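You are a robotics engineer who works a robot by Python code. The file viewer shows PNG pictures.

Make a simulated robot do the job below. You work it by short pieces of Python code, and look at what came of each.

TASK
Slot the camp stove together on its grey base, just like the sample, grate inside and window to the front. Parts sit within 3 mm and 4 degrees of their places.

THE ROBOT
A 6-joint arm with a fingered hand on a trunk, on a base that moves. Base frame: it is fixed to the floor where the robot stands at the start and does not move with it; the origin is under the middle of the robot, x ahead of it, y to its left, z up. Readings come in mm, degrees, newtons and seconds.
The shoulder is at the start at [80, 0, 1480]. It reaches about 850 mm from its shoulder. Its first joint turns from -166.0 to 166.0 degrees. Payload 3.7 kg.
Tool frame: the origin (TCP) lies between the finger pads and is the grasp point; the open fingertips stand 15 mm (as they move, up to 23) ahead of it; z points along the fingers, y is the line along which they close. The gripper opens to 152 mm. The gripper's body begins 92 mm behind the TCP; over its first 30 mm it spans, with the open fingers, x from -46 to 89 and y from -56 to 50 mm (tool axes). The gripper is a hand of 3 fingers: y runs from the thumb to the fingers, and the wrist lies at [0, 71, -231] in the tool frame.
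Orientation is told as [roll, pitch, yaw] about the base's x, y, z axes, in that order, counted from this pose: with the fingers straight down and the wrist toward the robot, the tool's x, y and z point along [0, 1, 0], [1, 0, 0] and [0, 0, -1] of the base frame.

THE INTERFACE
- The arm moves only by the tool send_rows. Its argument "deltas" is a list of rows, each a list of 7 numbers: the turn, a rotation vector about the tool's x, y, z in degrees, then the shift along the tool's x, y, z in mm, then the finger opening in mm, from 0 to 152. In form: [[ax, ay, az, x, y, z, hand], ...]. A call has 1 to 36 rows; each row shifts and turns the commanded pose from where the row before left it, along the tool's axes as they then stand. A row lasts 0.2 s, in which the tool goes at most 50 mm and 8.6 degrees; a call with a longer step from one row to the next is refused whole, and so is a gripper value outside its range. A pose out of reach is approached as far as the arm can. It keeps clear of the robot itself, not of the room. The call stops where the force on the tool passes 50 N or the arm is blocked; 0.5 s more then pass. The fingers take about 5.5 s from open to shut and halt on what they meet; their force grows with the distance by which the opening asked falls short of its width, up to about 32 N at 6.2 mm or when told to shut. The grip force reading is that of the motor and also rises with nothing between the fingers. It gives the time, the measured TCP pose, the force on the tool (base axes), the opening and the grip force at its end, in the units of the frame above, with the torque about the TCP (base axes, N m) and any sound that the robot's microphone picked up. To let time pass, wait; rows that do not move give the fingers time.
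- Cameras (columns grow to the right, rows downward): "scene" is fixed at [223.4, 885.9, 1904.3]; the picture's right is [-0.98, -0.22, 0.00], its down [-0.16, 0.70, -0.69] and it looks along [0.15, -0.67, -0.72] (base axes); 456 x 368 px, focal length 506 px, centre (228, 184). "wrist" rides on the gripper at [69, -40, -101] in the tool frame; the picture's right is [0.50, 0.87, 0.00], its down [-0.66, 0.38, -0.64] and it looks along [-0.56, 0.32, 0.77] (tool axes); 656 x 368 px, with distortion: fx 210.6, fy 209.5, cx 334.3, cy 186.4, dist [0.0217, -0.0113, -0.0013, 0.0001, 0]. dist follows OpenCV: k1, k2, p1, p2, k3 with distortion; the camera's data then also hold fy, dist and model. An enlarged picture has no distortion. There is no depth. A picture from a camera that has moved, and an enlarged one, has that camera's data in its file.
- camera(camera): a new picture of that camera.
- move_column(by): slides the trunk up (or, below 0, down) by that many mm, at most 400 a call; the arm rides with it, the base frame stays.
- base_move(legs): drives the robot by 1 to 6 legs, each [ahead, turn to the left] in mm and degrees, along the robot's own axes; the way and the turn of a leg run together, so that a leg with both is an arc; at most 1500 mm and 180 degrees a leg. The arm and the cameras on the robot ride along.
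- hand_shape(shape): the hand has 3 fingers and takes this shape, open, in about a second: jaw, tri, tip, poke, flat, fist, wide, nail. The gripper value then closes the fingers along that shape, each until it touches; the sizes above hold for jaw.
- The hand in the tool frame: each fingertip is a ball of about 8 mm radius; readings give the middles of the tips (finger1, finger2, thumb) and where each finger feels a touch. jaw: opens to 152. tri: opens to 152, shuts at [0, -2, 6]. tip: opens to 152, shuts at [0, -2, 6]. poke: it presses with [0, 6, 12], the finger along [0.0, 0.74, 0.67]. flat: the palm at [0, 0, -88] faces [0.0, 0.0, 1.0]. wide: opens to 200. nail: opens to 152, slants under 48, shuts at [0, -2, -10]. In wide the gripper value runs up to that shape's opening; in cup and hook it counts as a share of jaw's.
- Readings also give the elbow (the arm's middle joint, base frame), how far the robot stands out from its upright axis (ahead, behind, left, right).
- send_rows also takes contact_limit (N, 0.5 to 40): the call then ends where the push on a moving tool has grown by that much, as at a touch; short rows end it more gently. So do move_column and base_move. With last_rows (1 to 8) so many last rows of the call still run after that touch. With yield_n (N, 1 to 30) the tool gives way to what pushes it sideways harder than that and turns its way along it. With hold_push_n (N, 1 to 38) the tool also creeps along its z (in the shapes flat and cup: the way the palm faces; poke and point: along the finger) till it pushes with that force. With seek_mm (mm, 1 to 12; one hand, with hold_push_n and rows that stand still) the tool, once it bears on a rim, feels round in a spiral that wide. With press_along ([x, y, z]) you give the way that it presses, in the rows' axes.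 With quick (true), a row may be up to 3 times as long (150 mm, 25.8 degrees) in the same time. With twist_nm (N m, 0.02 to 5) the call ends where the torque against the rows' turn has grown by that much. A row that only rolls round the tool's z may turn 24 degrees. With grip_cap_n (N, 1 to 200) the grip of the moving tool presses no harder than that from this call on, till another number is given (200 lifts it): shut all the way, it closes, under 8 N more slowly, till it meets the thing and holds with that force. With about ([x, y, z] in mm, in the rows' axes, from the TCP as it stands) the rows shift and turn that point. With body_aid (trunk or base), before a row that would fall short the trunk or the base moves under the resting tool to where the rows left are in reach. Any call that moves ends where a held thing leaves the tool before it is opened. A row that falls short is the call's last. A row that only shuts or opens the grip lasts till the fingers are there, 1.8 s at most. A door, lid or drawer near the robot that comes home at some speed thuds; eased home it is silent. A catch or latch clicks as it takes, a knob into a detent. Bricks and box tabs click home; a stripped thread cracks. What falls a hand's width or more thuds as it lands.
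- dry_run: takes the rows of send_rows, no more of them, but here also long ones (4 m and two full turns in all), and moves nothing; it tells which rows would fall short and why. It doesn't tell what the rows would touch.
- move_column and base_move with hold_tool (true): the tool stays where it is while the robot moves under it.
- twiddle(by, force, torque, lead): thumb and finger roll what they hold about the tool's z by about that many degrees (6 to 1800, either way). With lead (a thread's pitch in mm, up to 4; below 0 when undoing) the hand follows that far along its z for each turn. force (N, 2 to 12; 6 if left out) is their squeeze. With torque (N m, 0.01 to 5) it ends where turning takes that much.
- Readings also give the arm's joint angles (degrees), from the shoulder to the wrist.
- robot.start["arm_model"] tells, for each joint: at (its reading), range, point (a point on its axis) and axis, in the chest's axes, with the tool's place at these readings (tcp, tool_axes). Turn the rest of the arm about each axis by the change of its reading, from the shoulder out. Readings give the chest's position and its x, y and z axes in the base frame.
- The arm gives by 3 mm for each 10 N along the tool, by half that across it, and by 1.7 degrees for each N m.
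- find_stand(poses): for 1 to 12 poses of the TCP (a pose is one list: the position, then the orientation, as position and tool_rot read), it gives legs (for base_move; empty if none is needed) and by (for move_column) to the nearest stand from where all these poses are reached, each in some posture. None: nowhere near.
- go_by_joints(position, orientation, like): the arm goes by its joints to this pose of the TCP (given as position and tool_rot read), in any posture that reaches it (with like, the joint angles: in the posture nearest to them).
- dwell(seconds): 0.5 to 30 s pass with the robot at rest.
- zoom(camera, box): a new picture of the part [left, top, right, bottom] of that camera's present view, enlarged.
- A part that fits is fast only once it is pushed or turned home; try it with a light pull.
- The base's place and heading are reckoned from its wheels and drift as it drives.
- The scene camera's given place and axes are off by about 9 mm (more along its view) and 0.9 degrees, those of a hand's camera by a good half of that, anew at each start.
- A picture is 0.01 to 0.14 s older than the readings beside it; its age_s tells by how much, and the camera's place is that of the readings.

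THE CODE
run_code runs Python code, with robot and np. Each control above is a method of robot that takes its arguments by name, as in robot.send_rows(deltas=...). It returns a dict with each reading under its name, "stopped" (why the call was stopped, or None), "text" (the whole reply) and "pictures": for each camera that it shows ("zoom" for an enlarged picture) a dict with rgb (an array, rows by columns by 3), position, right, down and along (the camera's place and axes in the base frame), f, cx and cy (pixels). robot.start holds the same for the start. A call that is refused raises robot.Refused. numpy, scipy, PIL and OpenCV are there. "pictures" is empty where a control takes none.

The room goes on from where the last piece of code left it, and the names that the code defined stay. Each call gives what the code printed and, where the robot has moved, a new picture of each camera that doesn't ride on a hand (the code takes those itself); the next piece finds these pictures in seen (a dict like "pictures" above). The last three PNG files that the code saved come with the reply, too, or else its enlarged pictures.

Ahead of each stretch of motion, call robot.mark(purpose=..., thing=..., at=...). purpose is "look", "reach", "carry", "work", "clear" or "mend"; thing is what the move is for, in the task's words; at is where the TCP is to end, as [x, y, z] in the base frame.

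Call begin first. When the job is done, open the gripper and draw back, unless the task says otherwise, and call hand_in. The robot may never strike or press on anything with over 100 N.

Request:
begin()

```text
The code runs in /workdir/runs/start0.
t: 0.0
position: [69.3, -482.0, 1091.6]
tool_rot: [0.1, 0.0, 0.1]
ft_force: [0.7, -1.2, 0.0]
ft_torque: [0.01, 0.01, 0.0]
gripper_width: 151.7
finger_force: 0.0
shape: jaw
fingertips: [[73.0, 42.0, 6.8], [-72.3, 42.2, 6.8], [0.5, -83.8, 6.0]]
joint angles: [82.8, 38.1, 0.0, 79.3, -44.8, -115.1, -103.5]
elbow: [108.3, -234.8, 1235.4]
trunk travel left (down, up): [-840.0, 0.0]
robot x, y, heading: [2.5, -0.4, -0.1]
stands out: [268.0, 268.0, 304.0, 568.0]
chest position: [-0.6, -1.3, 1479.8]
chest axes: [[1.0, 0.0, 0.0], [0.0, 1.0, 0.0002], [0.0, -0.0002, 1.0]]
at 0 s; pictures: scene
```

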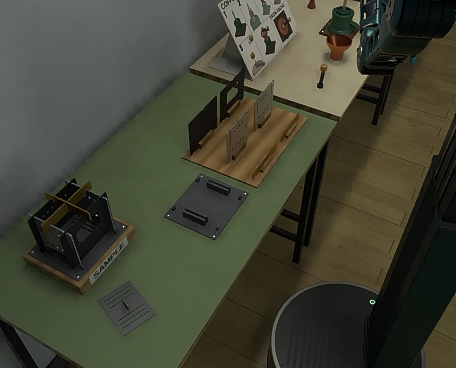

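```python
print(robot.start.keys())
print(robot.start['text'])
print(robot.start['arm_model'])
from PIL import Image
def save(p,name):
    Image.fromarray(p['rgb']).save(name)
Z={}
for n,b in dict(sample=[10,170,150,300],rack=[170,60,320,200],base=[150,160,260,250]).items():
    r=robot.zoom(camera='scene',box=b)
    Z[n]=r['pictures']['zoom']; save(Z[n],n+'.png')
    print({k:v for k,v in Z[n].items() if k!='rgb'},Z[n]['rgb'].shape)
```

```text
dict_keys(['stopped', 'text', 't', 'position', 'tool_rot', 'ft_force', 'ft_torque', 'gripper_width', 'finger_force', 'shape', 'fingertips', 'joint angles', 'elbow', 'trunk travel left (down, up)', 'robot x, y, heading', 'stands out', 'chest position', 'chest axes', 'pictures', 'arm_model'])
t: 0.0
position: [69.3, -482.0, 1091.6]
tool_rot: [0.1, 0.0, 0.1]
ft_force: [0.7, -1.2, 0.0]
ft_torque: [0.01, 0.01, 0.0]
gripper_width: 151.7
finger_force: 0.0
shape: jaw
fingertips: [[73.0, 42.0, 6.8], [-72.3, 42.2, 6.8], [0.5, -83.8, 6.0]]
joint angles: [82.8, 38.1, 0.0, 79.3, -44.8, -115.1, -103.5]
elbow: [108.3, -234.8, 1235.4]
trunk travel left (down, up): [-840.0, 0.0]
robot x, y, heading: [2.5, -0.4, -0.1]
stands out: [268.0, 268.0, 304.0, 568.0]
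chest position: [-0.6, -1.3, 1479.8]
chest axes: [[1.0, 0.0, 0.0], [0.0, 1.0, 0.0002], [0.0, -0.0002, 1.0]]
{'at': [82.84, 38.14, 0.0, 79.26, -44.76, -115.07, -103.47], 'range': [[-164.0, 164.0], [-66.0, 124.0], [0.0, 0.0], [2.0, 147.0], [-164.0, 164.0], [-115.0, 55.0], [-172.0, 172.0]], 'point': [[80.0, 0.3, 98.3], [80.0, 0.3, 0.1], [87.9, -62.5, -80.5], [109.8, -236.3, -246.7], [121.0, -326.1, -239.2], [140.7, -482.8, -157.3], [95.8, -482.8, -210.9]], 'axis': [[0.0, -0.0002, -1.0], [-0.9922, -0.1247, 0.0], [0.0, 0.0, 0.0], [-0.9922, -0.1247, 0.0], [0.1107, -0.8808, 0.4604], [-0.7449, 0.2331, 0.6251], [-0.6429, -0.0001, -0.766]], 'slides': [False, False, False, False, False, False, False], 'tcp': [70.0, -482.8, -387.9], 'tool_axes': [[0.0001, 1.0, -0.0001], [1.0, -0.0001, -0.0001], [-0.0001, -0.0001, -1.0]]}
{'position': array([ 223.4,  885.9, 1904.3]), 'right': array([-0.9755, -0.2201,  0.    ]), 'down': array([-0.1589,  0.7045, -0.6917]), 'along': array([ 0.1522, -0.6747, -0.7222]), 'f': 1431.1, 'cx': 645.4, 'cy': 39.6, 'age_s': 0.022} (368, 456, 3)
{'position': array([ 223.4,  885.9, 1904.3]), 'right': array([-0.9755, -0.2201,  0.    ]), 'down': array([-0.1589,  0.7045, -0.6917]), 'along': array([ 0.1522, -0.6747, -0.7222]), 'f': 1328.8, 'cx': 183.3, 'cy': 325.9, 'age_s': 0.022} (368, 456, 3)
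{'position': array([ 223.4,  885.9, 1904.3]), 'right': array([-0.9755, -0.2201,  0.    ]), 'down': array([-0.1589,  0.7045, -0.6917]), 'along': array([ 0.1522, -0.6747, -0.7222]), 'f': 2067.1, 'cx': 322.0, 'cy': 98.1, 'age_s': 0.022} (368, 456, 3)
at 0 s; pictures: sample.png, rack.png, base.png
```

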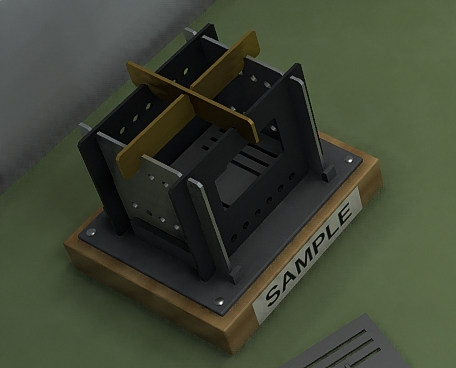

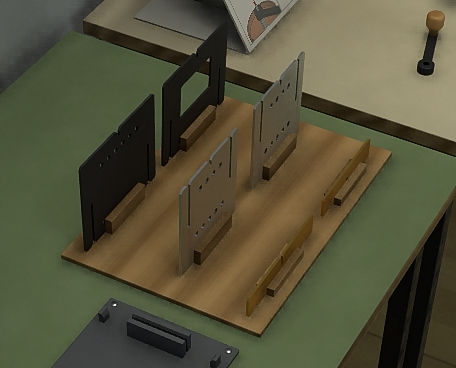

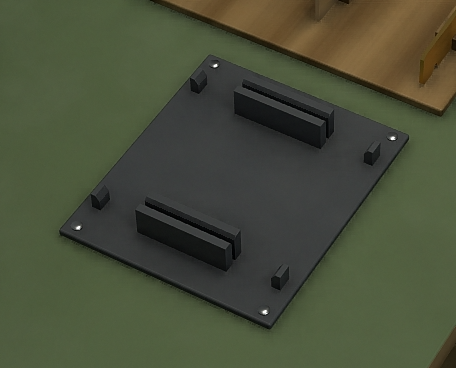

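```python
def zoom(box,name=None,cam='scene',up=2):
    r=robot.zoom(camera=cam,box=[int(b) for b in box]); p=r['pictures']['zoom']
    if name:
        im=Image.fromarray(p['rgb']); im=im.resize((im.width*up,im.height*up),Image.LANCZOS); im.save(name+'.png')
        Z[name]=p
    return p
def mosaic(box,name,cam='scene',s=6,gain=1.0,gamma=1.0):
    # stitched 6x view of box, virtual camera
    import cv2
    W,H=(456,368) if cam=='scene' else (656,368)
    w,h=W//s,H//s
    return
zoom([24,176,100,237],'s1'); zoom([60,185,136,246],'s2'); zoom([40,225,116,286],'s3')
```

```text
at 0 s; pictures: s1.png, s2.png, s3.png
```

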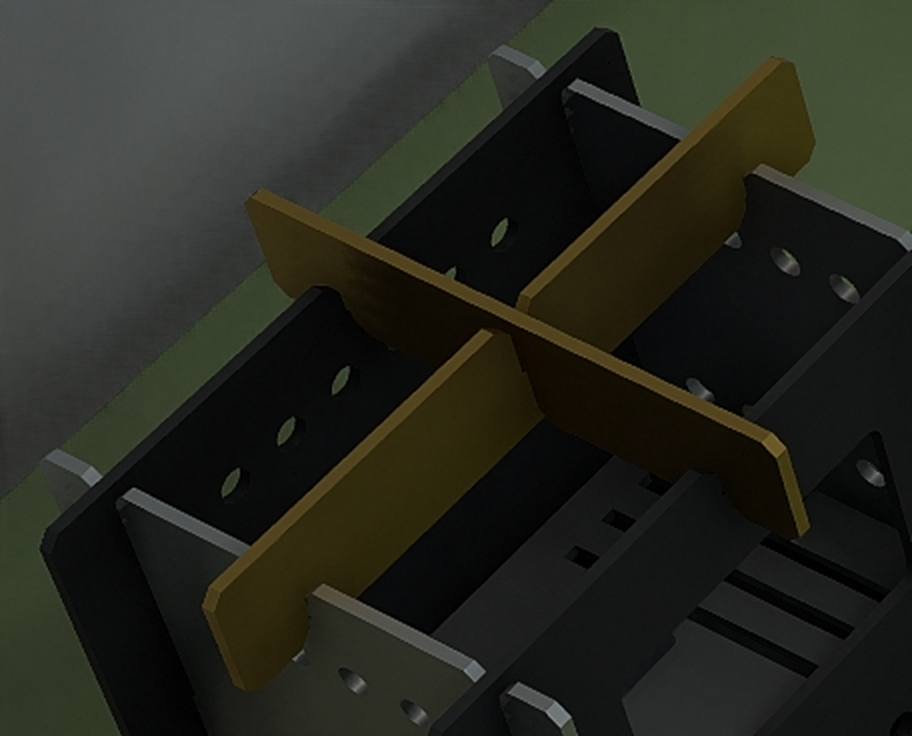

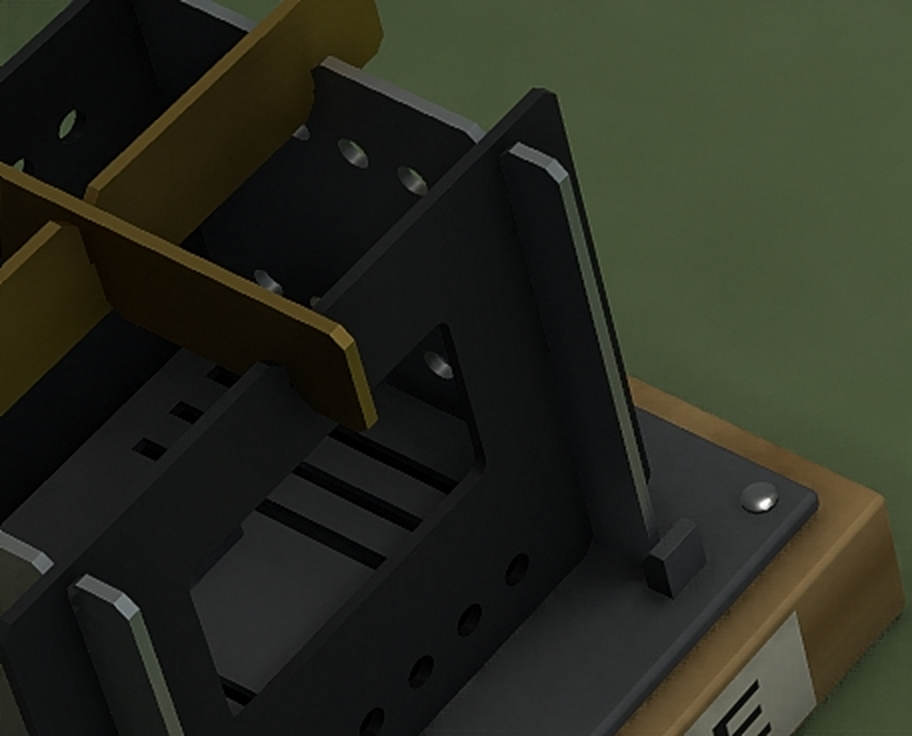

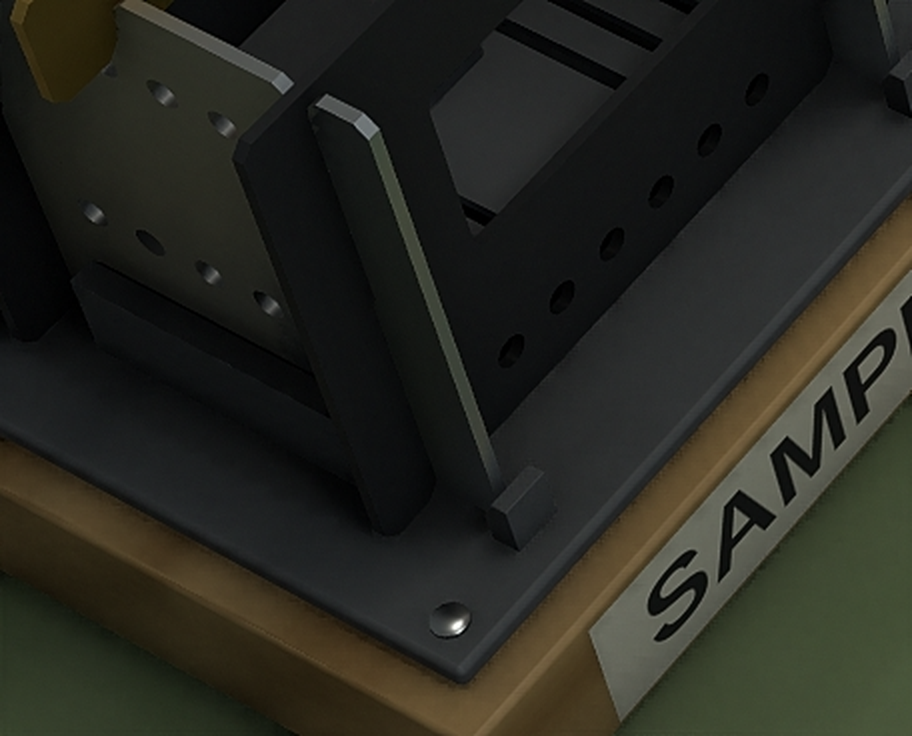

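```python
import cv2
def stitch(cam='scene',box=None,s=6,n=1):
    W,H,f,cx,cy=(456,368,506,228,184) if cam=='scene' else (656,368,210.6,334.3,186.4)
    if box is None: box=[0,0,W,H]
    w,h=W//s,H//s
    F=f*s; CX=cx*s; CY=cy*s
    acc=np.zeros((H*s,W*s,3),np.float32); wt=np.zeros((H*s,W*s),np.float32)
    nx=int(np.ceil((box[2]-box[0]-w)/(w-6)))+1; ny=int(np.ceil((box[3]-box[1]-h)/(h-6)))+1
    for y in np.linspace(box[1],max(box[3]-h,box[1]),ny):
        for x in np.linspace(box[0],max(box[2]-w,box[0]),nx):
          for _ in range(n):
            p=zoom([x,y,int(x)+w,int(y)+h],cam=cam)
            k=F/p['f']
            M=np.array([[k,0,CX-k*p['cx']+0.5*k-0.5],[0,k,CY-k*p['cy']+0.5*k-0.5]])
            m=np.zeros(p['rgb'].shape[:2],np.float32); m[3:-3,3:-3]=1
            m=cv2.GaussianBlur(m,(0,0),4)*m
            mw=cv2.warpAffine(m,M,(W*s,H*s))
            acc+=cv2.warpAffine(p['rgb'].astype(np.float32),M,(W*s,H*s),flags=cv2.INTER_CUBIC)*mw[...,None]; wt+=mw
    out=dict(p); out['rgb']=np.clip(acc/np.maximum(wt,1e-6)[...,None],0,255); out['f']=F; out['cx']=CX; out['cy']=CY
    return out
import time
t=time.time()
S0=stitch(box=[10,55,330,345]); print(time.time()-t)
def crop(p,box,name,up=2,gamma=0.65,grid=50):
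    x0,y0,x1,y1=[int(b) for b in box]
    a=p['rgb'][y0:y1,x0:x1].astype(np.float32)/255
    a=(np.clip(a,0,1)**gamma*255).astype(np.uint8)
    a=cv2.resize(a,None,fx=up,fy=up,interpolation=cv2.INTER_CUBIC)
    a=np.ascontiguousarray(a)
    if grid:
        for x in range((x0//grid+1)*grid,x1,grid):
            X=int((x-x0)*up); cv2.line(a,(X,0),(X,8),(255,255,0),1); cv2.putText(a,str(x),(X-14,20),0,0.35,(255,255,0),1)
        for y in range((y0//grid+1)*grid,y1,grid):
            Y=int((y-y0)*up); cv2.line(a,(0,Y),(8,Y),(255,255,0),1); cv2.putText(a,str(y),(10,Y+4),0,0.35,(255,255,0),1)
    Image.fromarray(a).save(name+'.png')
    return a
crop(S0,[1080,380,1530,980],'a',2)
crop(S0,[1330,460,1860,1140],'b',2)
crop(S0,[560,1650,960,2030],'c',2)
print({k:v for k,v in robot.start['pictures']['scene'].items() if k!='rgb'})
```

```text
18.974071264266968
{'position': array([ 223.4,  885.9, 1904.3]), 'right': array([-0.9755, -0.2201,  0.    ]), 'down': array([-0.1589,  0.7045, -0.6917]), 'along': array([ 0.1522, -0.6747, -0.7222]), 'f': 505.5, 'cx': 228.0, 'cy': 184.0, 'age_s': 0.022}
at 0 s; pictures: a.png, b.png, c.png
```

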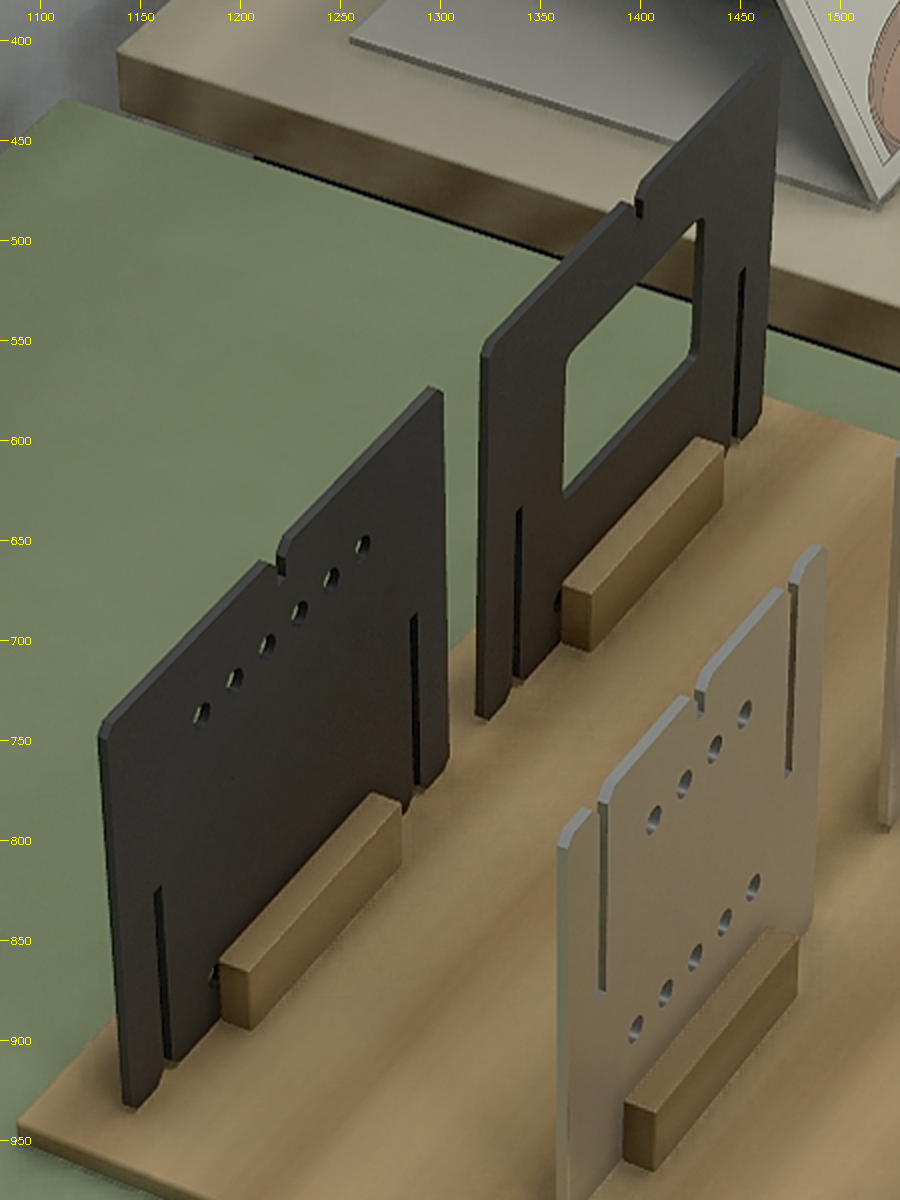

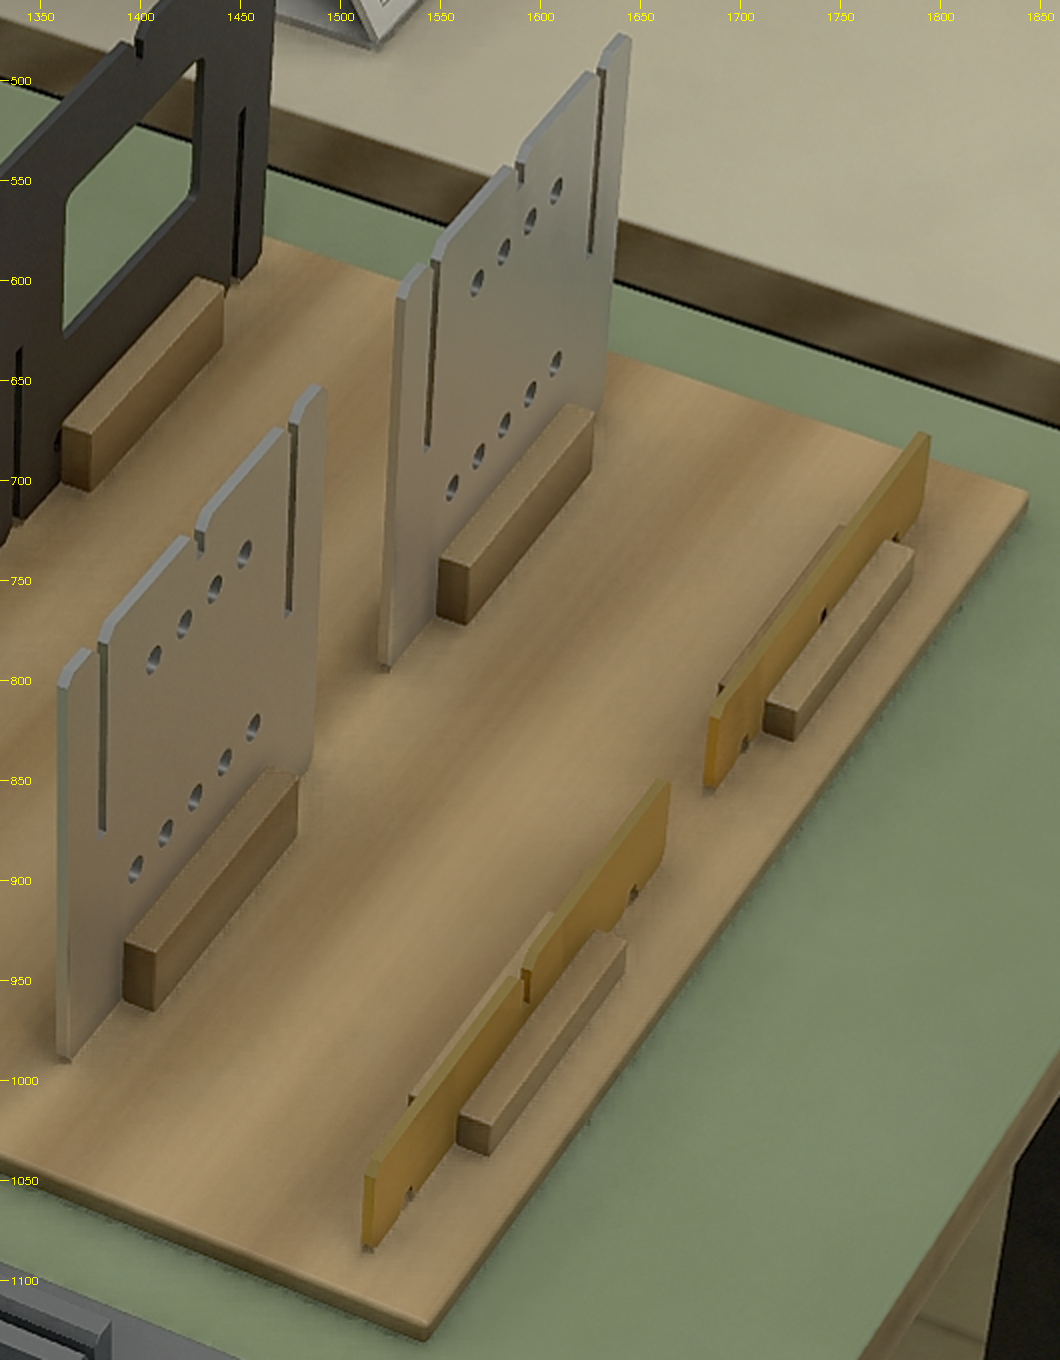

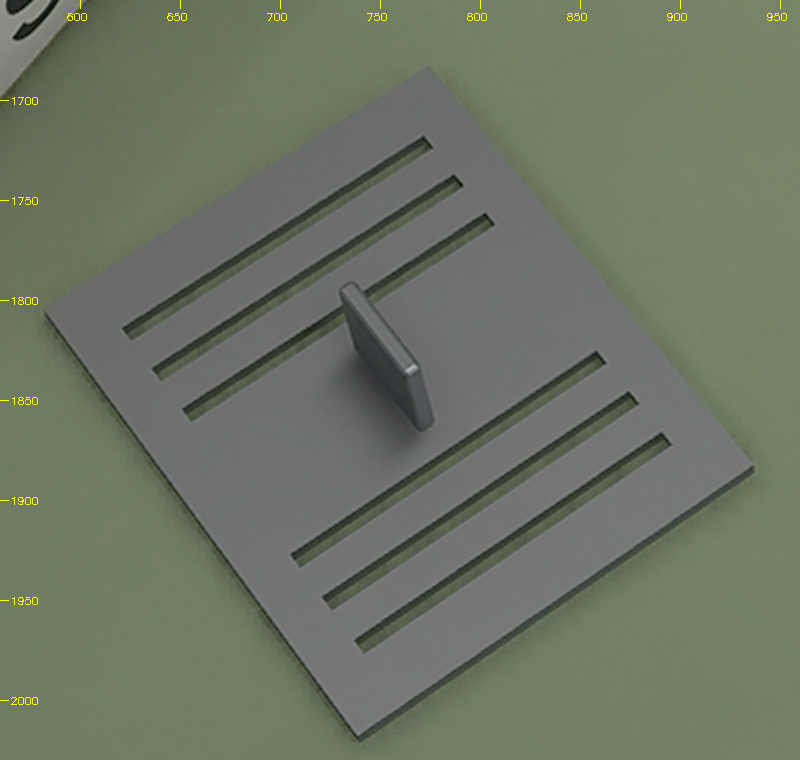

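```python
crop(S0,[960,1020,1510,1460],'a',2)
crop(S0,[120,1050,830,1790],'b',1.6,gamma=0.5)
w=robot.camera(camera='wrist')['pictures']['wrist']; print({k:v for k,v in w.items() if k!='rgb'})
crop(w,[0,0,656,368],'c',1.5,gamma=0.8)
```

```text
{'position': array([  29.9, -412.4, 1191.7]), 'right': array([ 8.654e-01,  5.011e-01, -2.000e-04]), 'down': array([ 0.3837, -0.6624,  0.6434]), 'along': array([ 0.3223, -0.5569, -0.7655]), 'f': 210.6, 'cx': 334.3, 'cy': 186.4, 'fy': 209.5, 'dist': array([ 0.0217, -0.0113, -0.0013,  0.0001,  0.    ]), 'model': 'radial', 'age_s': 0.022}
at 0 s; pictures: a.png, b.png, c.png
```

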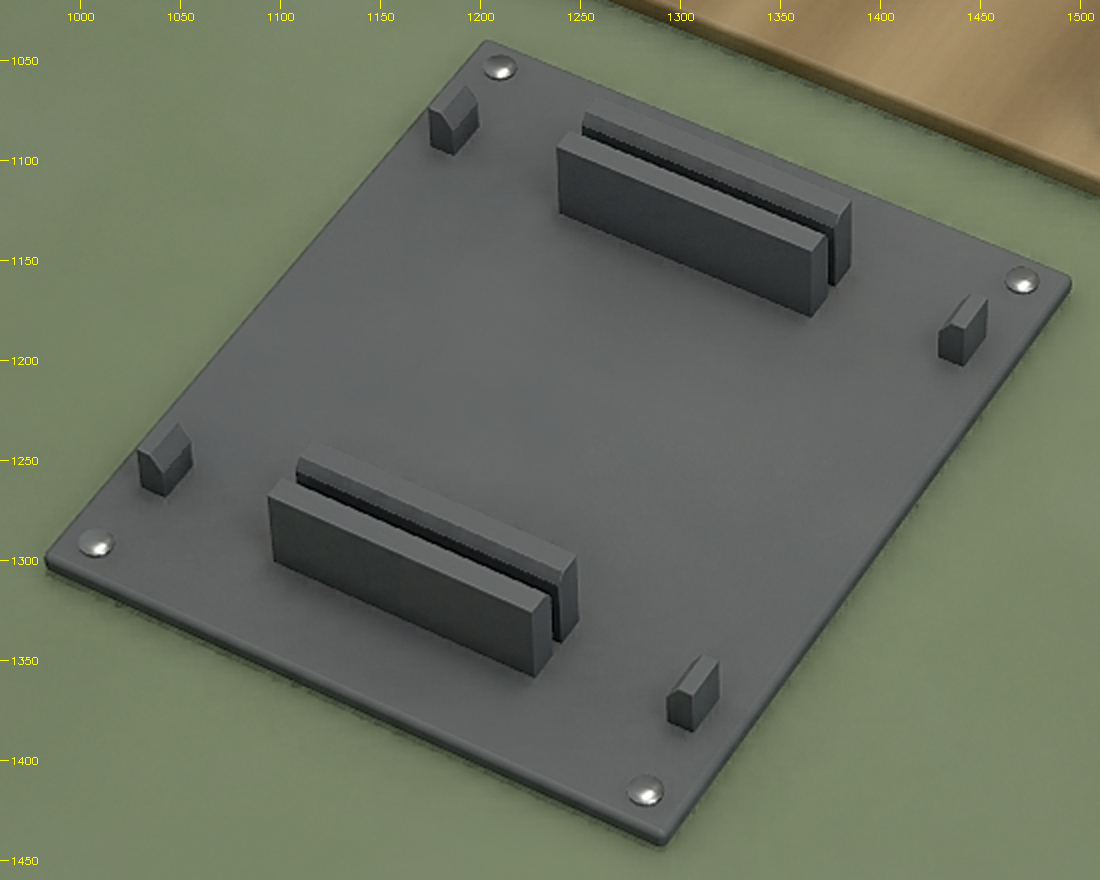

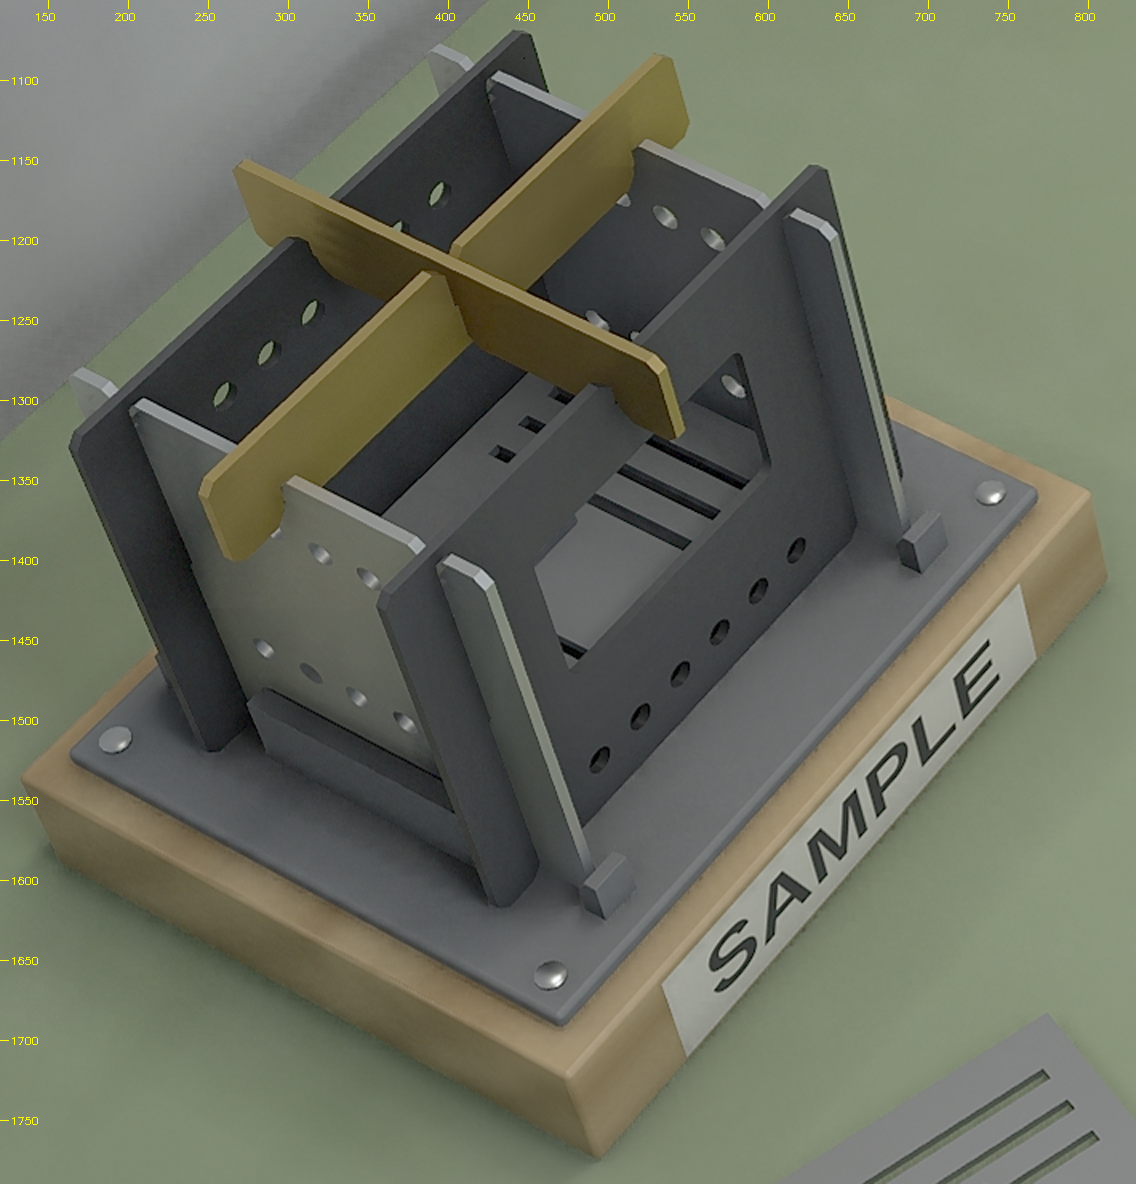

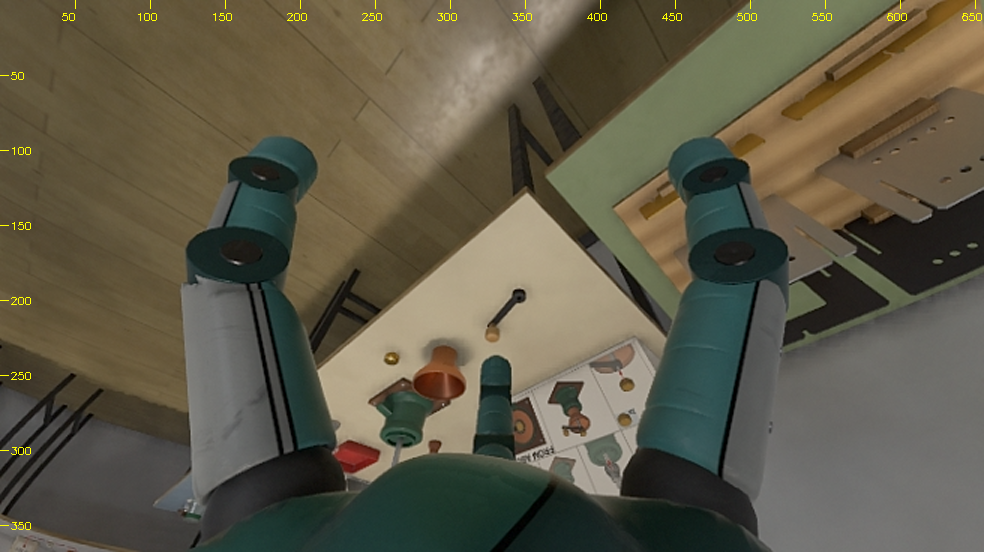

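```python
t=time.time()
W0=stitch(cam='wrist',box=[350,0,656,240]); print(time.time()-t)
crop(W0,[2100,0,3936,1440],'a',0.6,gamma=0.75,grid=100)
p=zoom([500,50,609,111],cam='wrist'); print({k:v for k,v in p.items() if k!='rgb'},p['rgb'].shape)
p=zoom([100,50,176,111]); print({k:v for k,v in p.items() if k!='rgb'},p['rgb'].shape)
```

```text
16.40300941467285
{'position': array([  29.9, -412.4, 1191.7]), 'right': array([ 8.654e-01,  5.011e-01, -2.000e-04]), 'down': array([ 0.3837, -0.6624,  0.6434]), 'along': array([ 0.3223, -0.5569, -0.7655]), 'f': 1234.9, 'cx': -959.7, 'cy': 806.8, 'age_s': 0.022} (373, 656, 3)
{'position': array([ 223.4,  885.9, 1904.3]), 'right': array([-0.9755, -0.2201,  0.    ]), 'down': array([-0.1589,  0.7045, -0.6917]), 'along': array([ 0.1522, -0.6747, -0.7222]), 'f': 3033.2, 'cx': 768.0, 'cy': 805.0, 'age_s': 0.022} (368, 456, 3)
at 0 s; pictures: a.png
```

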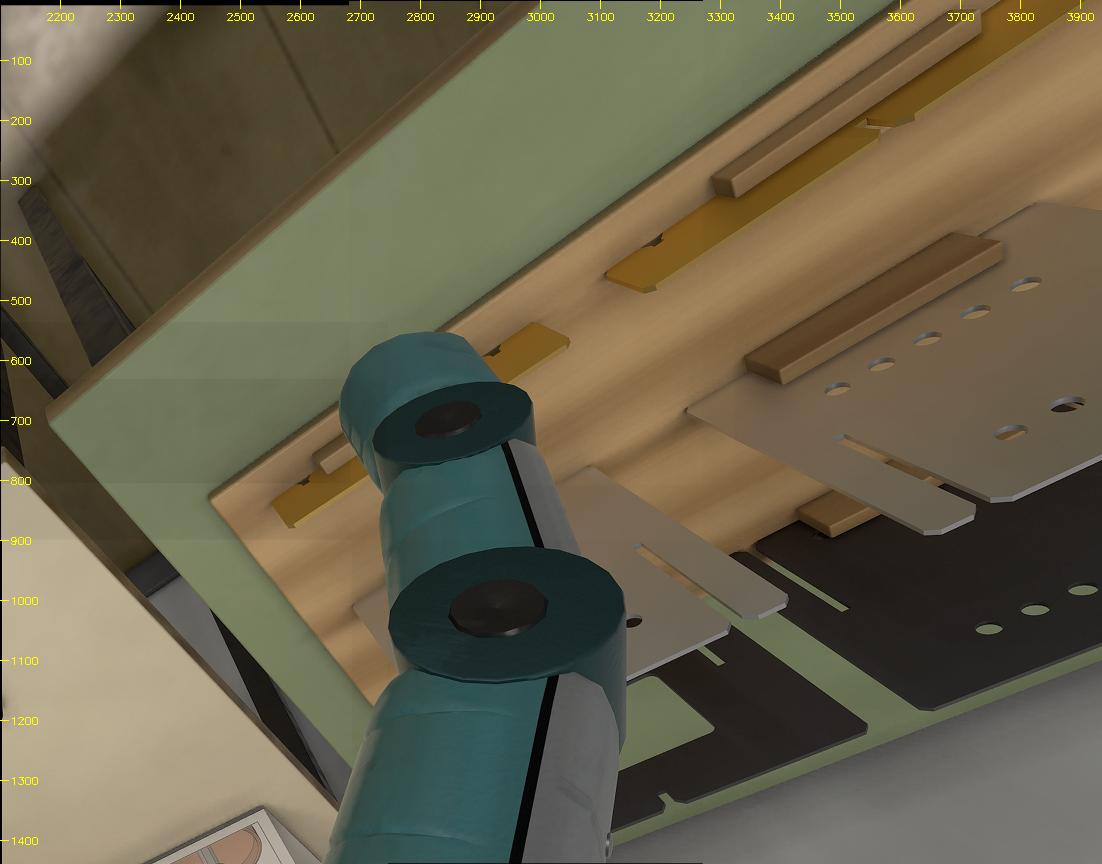

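```python
np.set_printoptions(precision=2,suppress=True,linewidth=150)
def ray(p,uv):
    d=p['along']+p['right']*(uv[0]-p['cx'])/p['f']+p['down']*(uv[1]-p['cy'])/p['f']
    return np.array(p['position'],float),d/np.linalg.norm(d)
def proj(p,X):
    X=np.asarray(X,float)-p['position']
    z=X@p['along']
    return np.stack([p['cx']+p['f']*(X@p['right'])/z,p['cy']+p['f']*(X@p['down'])/z],-1)
def atz(p,uv,z):
    o,d=ray(p,uv); return o+d*(z-o[2])/d[2]
def tri(*obs):
    A=np.zeros((3,3));b=np.zeros(3);R=[]
    for p,uv in obs:
        o,d=ray(p,uv);M=np.eye(3)-np.outer(d,d);A+=M;b+=M@o;R.append((M,o))
    X=np.linalg.solve(A,b); return X,np.array([np.linalg.norm(M@(X-o)) for M,o in R])
wa=lambda x,y:(2100+x/0.6,y/0.6)
sb=lambda x,y:(1330+x/2,460+y/2)
sa=lambda x,y:(1080+x/2,380+y/2)
for n,a,b in [('rack corner',wa(208,498),sb(1028,493)),('hole',wa(837,388),sb(253,727)),('hole5',wa(1026,284),sb(135,869)),('tophole',wa(1011,432),sb(244,554)),('blackhole',wa(989,628),sa(362,546)),('bar corner',wa(652,291),sb(668,783))]:
    print(n,*tri((W0,a),(S0,b)))
```

```text
rack corner [ 258.29 -510.67  803.56] [0.09 0.09]
hole [ 445.83 -315.41  843.68] [0.81 0.81]
hole5 [ 464.55 -254.39  843.38] [0.75 0.75]
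tophole [ 447.9  -307.86  907.8 ] [1.18 1.18]
blackhole [ 560.17 -352.28  908.49] [1.57 1.57]
bar corner [ 337.72 -331.81  833.08] [1.28 1.28]
at 0 s; pictures: none, as the robot has not moved
```

```python
bs=lambda x,y:(960+x/2,1020+y/2)
gr=lambda x,y:(560+x/2,1650+y/2)
sm=lambda x,y:(120+x/1.6,1050+y/1.6)
def show(n,pts,z):
    P=np.array([atz(S0,q,z) for q in pts]); print(n); print(P); 
    d=np.diff(np.vstack([P,P[:1]]),axis=0); print(' len',np.linalg.norm(d,axis=1),'ang',np.degrees(np.arctan2(d[:,1],d[:,0])),'mid',P.mean(0))
show('rivets',[bs(500,67),bs(1022,280),bs(645,790),bs(96,543)],801)
show('grate',[gr(429,67),gr(754,467),gr(359,737),gr(45,311)],799)
show('sample rivets',[sm(990,492),sm(551,974),sm(116,739)],831)
show('side near bottom',[sb(64,1062),sb(308,775)],803)
show('side far',[sb(385,670),sb(600,410)],803)
show('back',[sa(130,1108),sa(447,760)],803)
show('front',[sa(483,718),sa(760,415)],803)
show('bar near',[sb(372,1168),sb(664,783)],833)
show('bar far',[sb(714,712),sb(925,434)],833)
print(atz(S0,(6*337,6*121),795),atz(S0,(6*180,6*365),795),atz(S0,(6*185,6*72),795),atz(S0,(6*0,6*240),795))
```

```text
rivets
[[ 542.59 -161.93  801.  ]
 [ 397.8  -118.64  801.  ]
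 [ 450.71   56.28  801.  ]
 [ 595.62   13.13  801.  ]]
 len [151.13 182.75 151.19 182.91] ang [ 163.36   73.17  -16.58 -106.85] mid [496.68 -52.79 801.  ]
grate
[[627.84 242.56 799.  ]
 [530.36 317.68 799.  ]
 [587.2  390.68 799.  ]
 [684.4  315.76 799.  ]]
 len [123.06  92.52 122.72  92.5 ] ang [ 142.38   52.09  -37.62 -127.7 ] mid [607.45 316.67 799.  ]
sample rivets
[[692.81 101.17 831.  ]
 [746.41 278.21 831.  ]
 [893.03 234.34 831.  ]]
 len [184.98 153.04 240.46] ang [  73.16  -16.66 -146.37] mid [777.42 204.57 831.  ]
side near bottom
[[ 476.47 -221.78  803.  ]
 [ 436.36 -346.26  803.  ]]
 len [130.79 130.79] ang [-107.86   72.14] mid [ 456.42 -284.02  803.  ]
side far
[[ 424.01 -394.17  803.  ]
 [ 384.46 -522.3   803.  ]]
 len [134.09 134.09] ang [-107.15   72.85] mid [ 404.24 -458.23  803.  ]
back
[[ 598.44 -238.79  803.  ]
 [ 549.99 -396.76  803.  ]]
 len [165.23 165.23] ang [-107.05   72.95] mid [ 574.22 -317.77  803.  ]
front
[[ 544.37 -417.01  803.  ]
 [ 496.07 -573.74  803.  ]]
 len [164. 164.] ang [-107.13   72.87] mid [ 520.22 -495.37  803.  ]
bar near
[[ 386.37 -171.52  833.  ]
 [ 337.76 -330.35  833.  ]]
 len [166.1 166.1] ang [-107.02   72.98] mid [ 362.06 -250.94  833.  ]
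bar far
[[ 329.09 -361.73  833.  ]
 [ 288.8  -493.37  833.  ]]
 len [137.66 137.66] ang [-107.02   72.98] mid [ 308.95 -427.55  833.  ]
[ 156.86 -526.41  795.  ] [438.36 426.2  795.  ] [ 750.22 -696.74  795.  ] [1020.8  194.9  795. ]
at 0 s; pictures: none, as the robot has not moved
```

```python
from scipy.spatial.transform import Rotation as Rot
from scipy.optimize import least_squares
AM=robot.start['arm_model']
q0=np.array(AM['at']); QR=np.array(AM['range']); JP=np.array(AM['point']); JA=np.array(AM['axis'])
R0=np.array([[0,1,0],[1,0,0],[0,0,-1.]]).T
def Rof(rpy): return Rot.from_euler('xyz',rpy,degrees=True).as_matrix()@R0
def rpyof(R): return Rot.from_matrix(R@R0.T).as_euler('xyz',degrees=True)
IDX=[0,1,3,4,5,6]
def rod(a,t):
    K=np.array([[0,-a[2],a[1]],[a[2],0,-a[0]],[-a[1],a[0],0]]); return np.eye(3)+np.sin(t)*K+(1-np.cos(t))*K@K
JAn=[a/np.linalg.norm(a) if np.linalg.norm(a)>0 else a for a in JA]
def fk(q,full=False):
    R=np.eye(3);t=np.zeros(3);ax=[];pt=[]
    for i in IDX:
        ax.append(R@JAn[i]); pt.append(R@JP[i]+t)
        Ri=rod(JAn[i],np.radians(q[i]-q0[i])); t=t+R@(JP[i]-Ri@JP[i]); R=R@Ri
    p=R@np.array(AM['tcp'])+t; Rt=R@np.array(AM['tool_axes']).T
    return (p,Rt,np.array(ax),np.array(pt)) if full else (p,Rt)
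def ik(p,R,qs,chest,it=60):
    q=np.array(qs,float); p=np.array(p,float)-chest
    for k in range(it):
        pp,RR,ax,pt=fk(q,True)
        e=np.r_[p-pp,200*cv2.Rodrigues(R@RR.T)[0].ravel()]
        if np.linalg.norm(e)<0.05: break
        J=np.vstack([np.cross(ax,pp-pt).T,200*ax.T])
        dq=np.degrees(np.linalg.solve(J.T@J+25*np.eye(6),J.T@e)); m=np.abs(dq).max()
        if m>20: dq*=20/m
        q[IDX]+=dq
    q=(q+180)%360-180
    return q,np.linalg.norm(e)
def margin(q): return np.min(np.minimum(q-QR[:,0],QR[:,1]-q)[IDX])
rng=np.random.default_rng(0)
def iks(p,R,chest,n=10):
    out=[]
    az=-np.degrees(np.arctan2(p[1]-chest[1],p[0]-chest[0]-80))
    for s in [(-90,-60,-90),(90,-60,90),(0,-60,0),(0,30,0),(90,30,-90),(-90,30,90),(-90,-60,90),(90,-60,-90),(0,-90,160),(0,-90,-160)]:
        q,e=ik(p,R,[az,30,0,70,*s],chest,30)
        if e<0.5 and margin(q)>-0.5 and not any(np.abs(q-o).max()<3 for o in out): out.append(q)
    return out
for dz in (0,-200):
  ch=np.array([-0.6,-1.3,1479.8+dz])
  for yaw in (-17,73,163,-107):
    for z in (830,900,1030):
        print(dz,yaw,z,[np.round(q[IDX]).astype(int).tolist() for q in iks([497,-53,z],Rof([0,0,yaw]),ch)])
```

```text
0 -17 830 []
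0 -17 900 [[9, 42, 28, 6, -110, 9]]
0 -17 1030 []
0 73 830 [[-2, 39, 18, -39, -76, -54]]
0 73 900 [[-2, 26, 59, -38, -98, -72]]
0 73 1030 []
0 163 830 [[5, 12, 65, -12, -38, -161]]
0 163 900 [[5, 9, 85, -9, -55, -165]]
0 163 1030 [[5, 13, 109, -8, -82, -170]]
0 -107 830 [[17, 27, 41, 42, -73, 76]]
0 -107 900 [[17, 21, 68, 40, -89, 89]]
0 -107 1030 [[17, 23, 93, 43, -109, 107]]
-200 -17 830 []
-200 -17 900 []
-200 -17 1030 []
-200 73 830 []
-200 73 900 []
-200 73 1030 []
-200 163 830 [[5, 13, 109, -8, -82, -170]]
-200 163 900 [[5, 19, 117, -8, -96, -172]]
-200 163 1030 []
-200 -107 830 [[17, 23, 93, 43, -109, 107]]
-200 -107 900 []
-200 -107 1030 []
at 0 s; pictures: none, as the robot has not moved
```

```python
def rect(p,O,ex,ey,xr,yr,s=6,gamma=0.6,grid=10):
    xs=np.arange(xr[0],xr[1],1/s)+0.5/s; ys=np.arange(yr[1],yr[0],-1/s)-0.5/s
    X=np.asarray(O,float)+xs[None,:,None]*np.asarray(ex)+ys[:,None,None]*np.asarray(ey)
    uv=proj(p,X).astype(np.float32)-0.5
    a=cv2.remap(p['rgb'].astype(np.float32),uv[...,0],uv[...,1],cv2.INTER_CUBIC)
    a=np.ascontiguousarray((np.clip(a/255,0,1)**gamma*255).astype(np.uint8))
    if grid:
        b=a.copy()
        for x in range(int(np.ceil(xr[0]/grid))*grid,int(xr[1]),grid):
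            Xp=int(round((x-xr[0])*s)); cv2.line(b,(Xp,0),(Xp,a.shape[0]),(255,255,0),1)
        for y in range(int(np.ceil(yr[0]/grid))*grid,int(yr[1]),grid):
            Y=int(round((yr[1]-y)*s)); cv2.line(b,(0,Y),(a.shape[1],Y),(255,255,0),1)
        a=cv2.addWeighted(a,0.82,b,0.18,0)
        for x in range(int(np.ceil(xr[0]/grid))*grid,int(xr[1]),grid): cv2.putText(a,str(x),(int((x-xr[0])*s)-10,12),0,0.35,(255,255,0),1)
        for y in range(int(np.ceil(yr[0]/grid))*grid,int(yr[1]),grid): cv2.putText(a,str(y),(2,int((yr[1]-y)*s)+4),0,0.35,(255,255,0),1)
    return a
def sv(a,n): Image.fromarray(a).save(n+'.png')
th=np.radians(-17.05); U=np.array([np.cos(th),np.sin(th),0]); V=np.array([-np.sin(th),np.cos(th),0]); EZ=np.array([0,0,1.])
sv(rect(S0,[454.5,-284,803],-V,EZ,(-80,80),(-10,135)),'a')
sv(rect(S0,[573.5,-317.5,803],-V,EZ,(-95,95),(-10,135),gamma=0.5),'b')
sv(np.vstack([rect(S0,[360.5,-250.5,803],-V,EZ,(-95,95),(-10,45)),rect(S0,[307.5,-427,803],-V,EZ,(-95,95),(-10,45))]),'c')
```

```text
at 0 s; pictures: a.png, b.png, c.png
```

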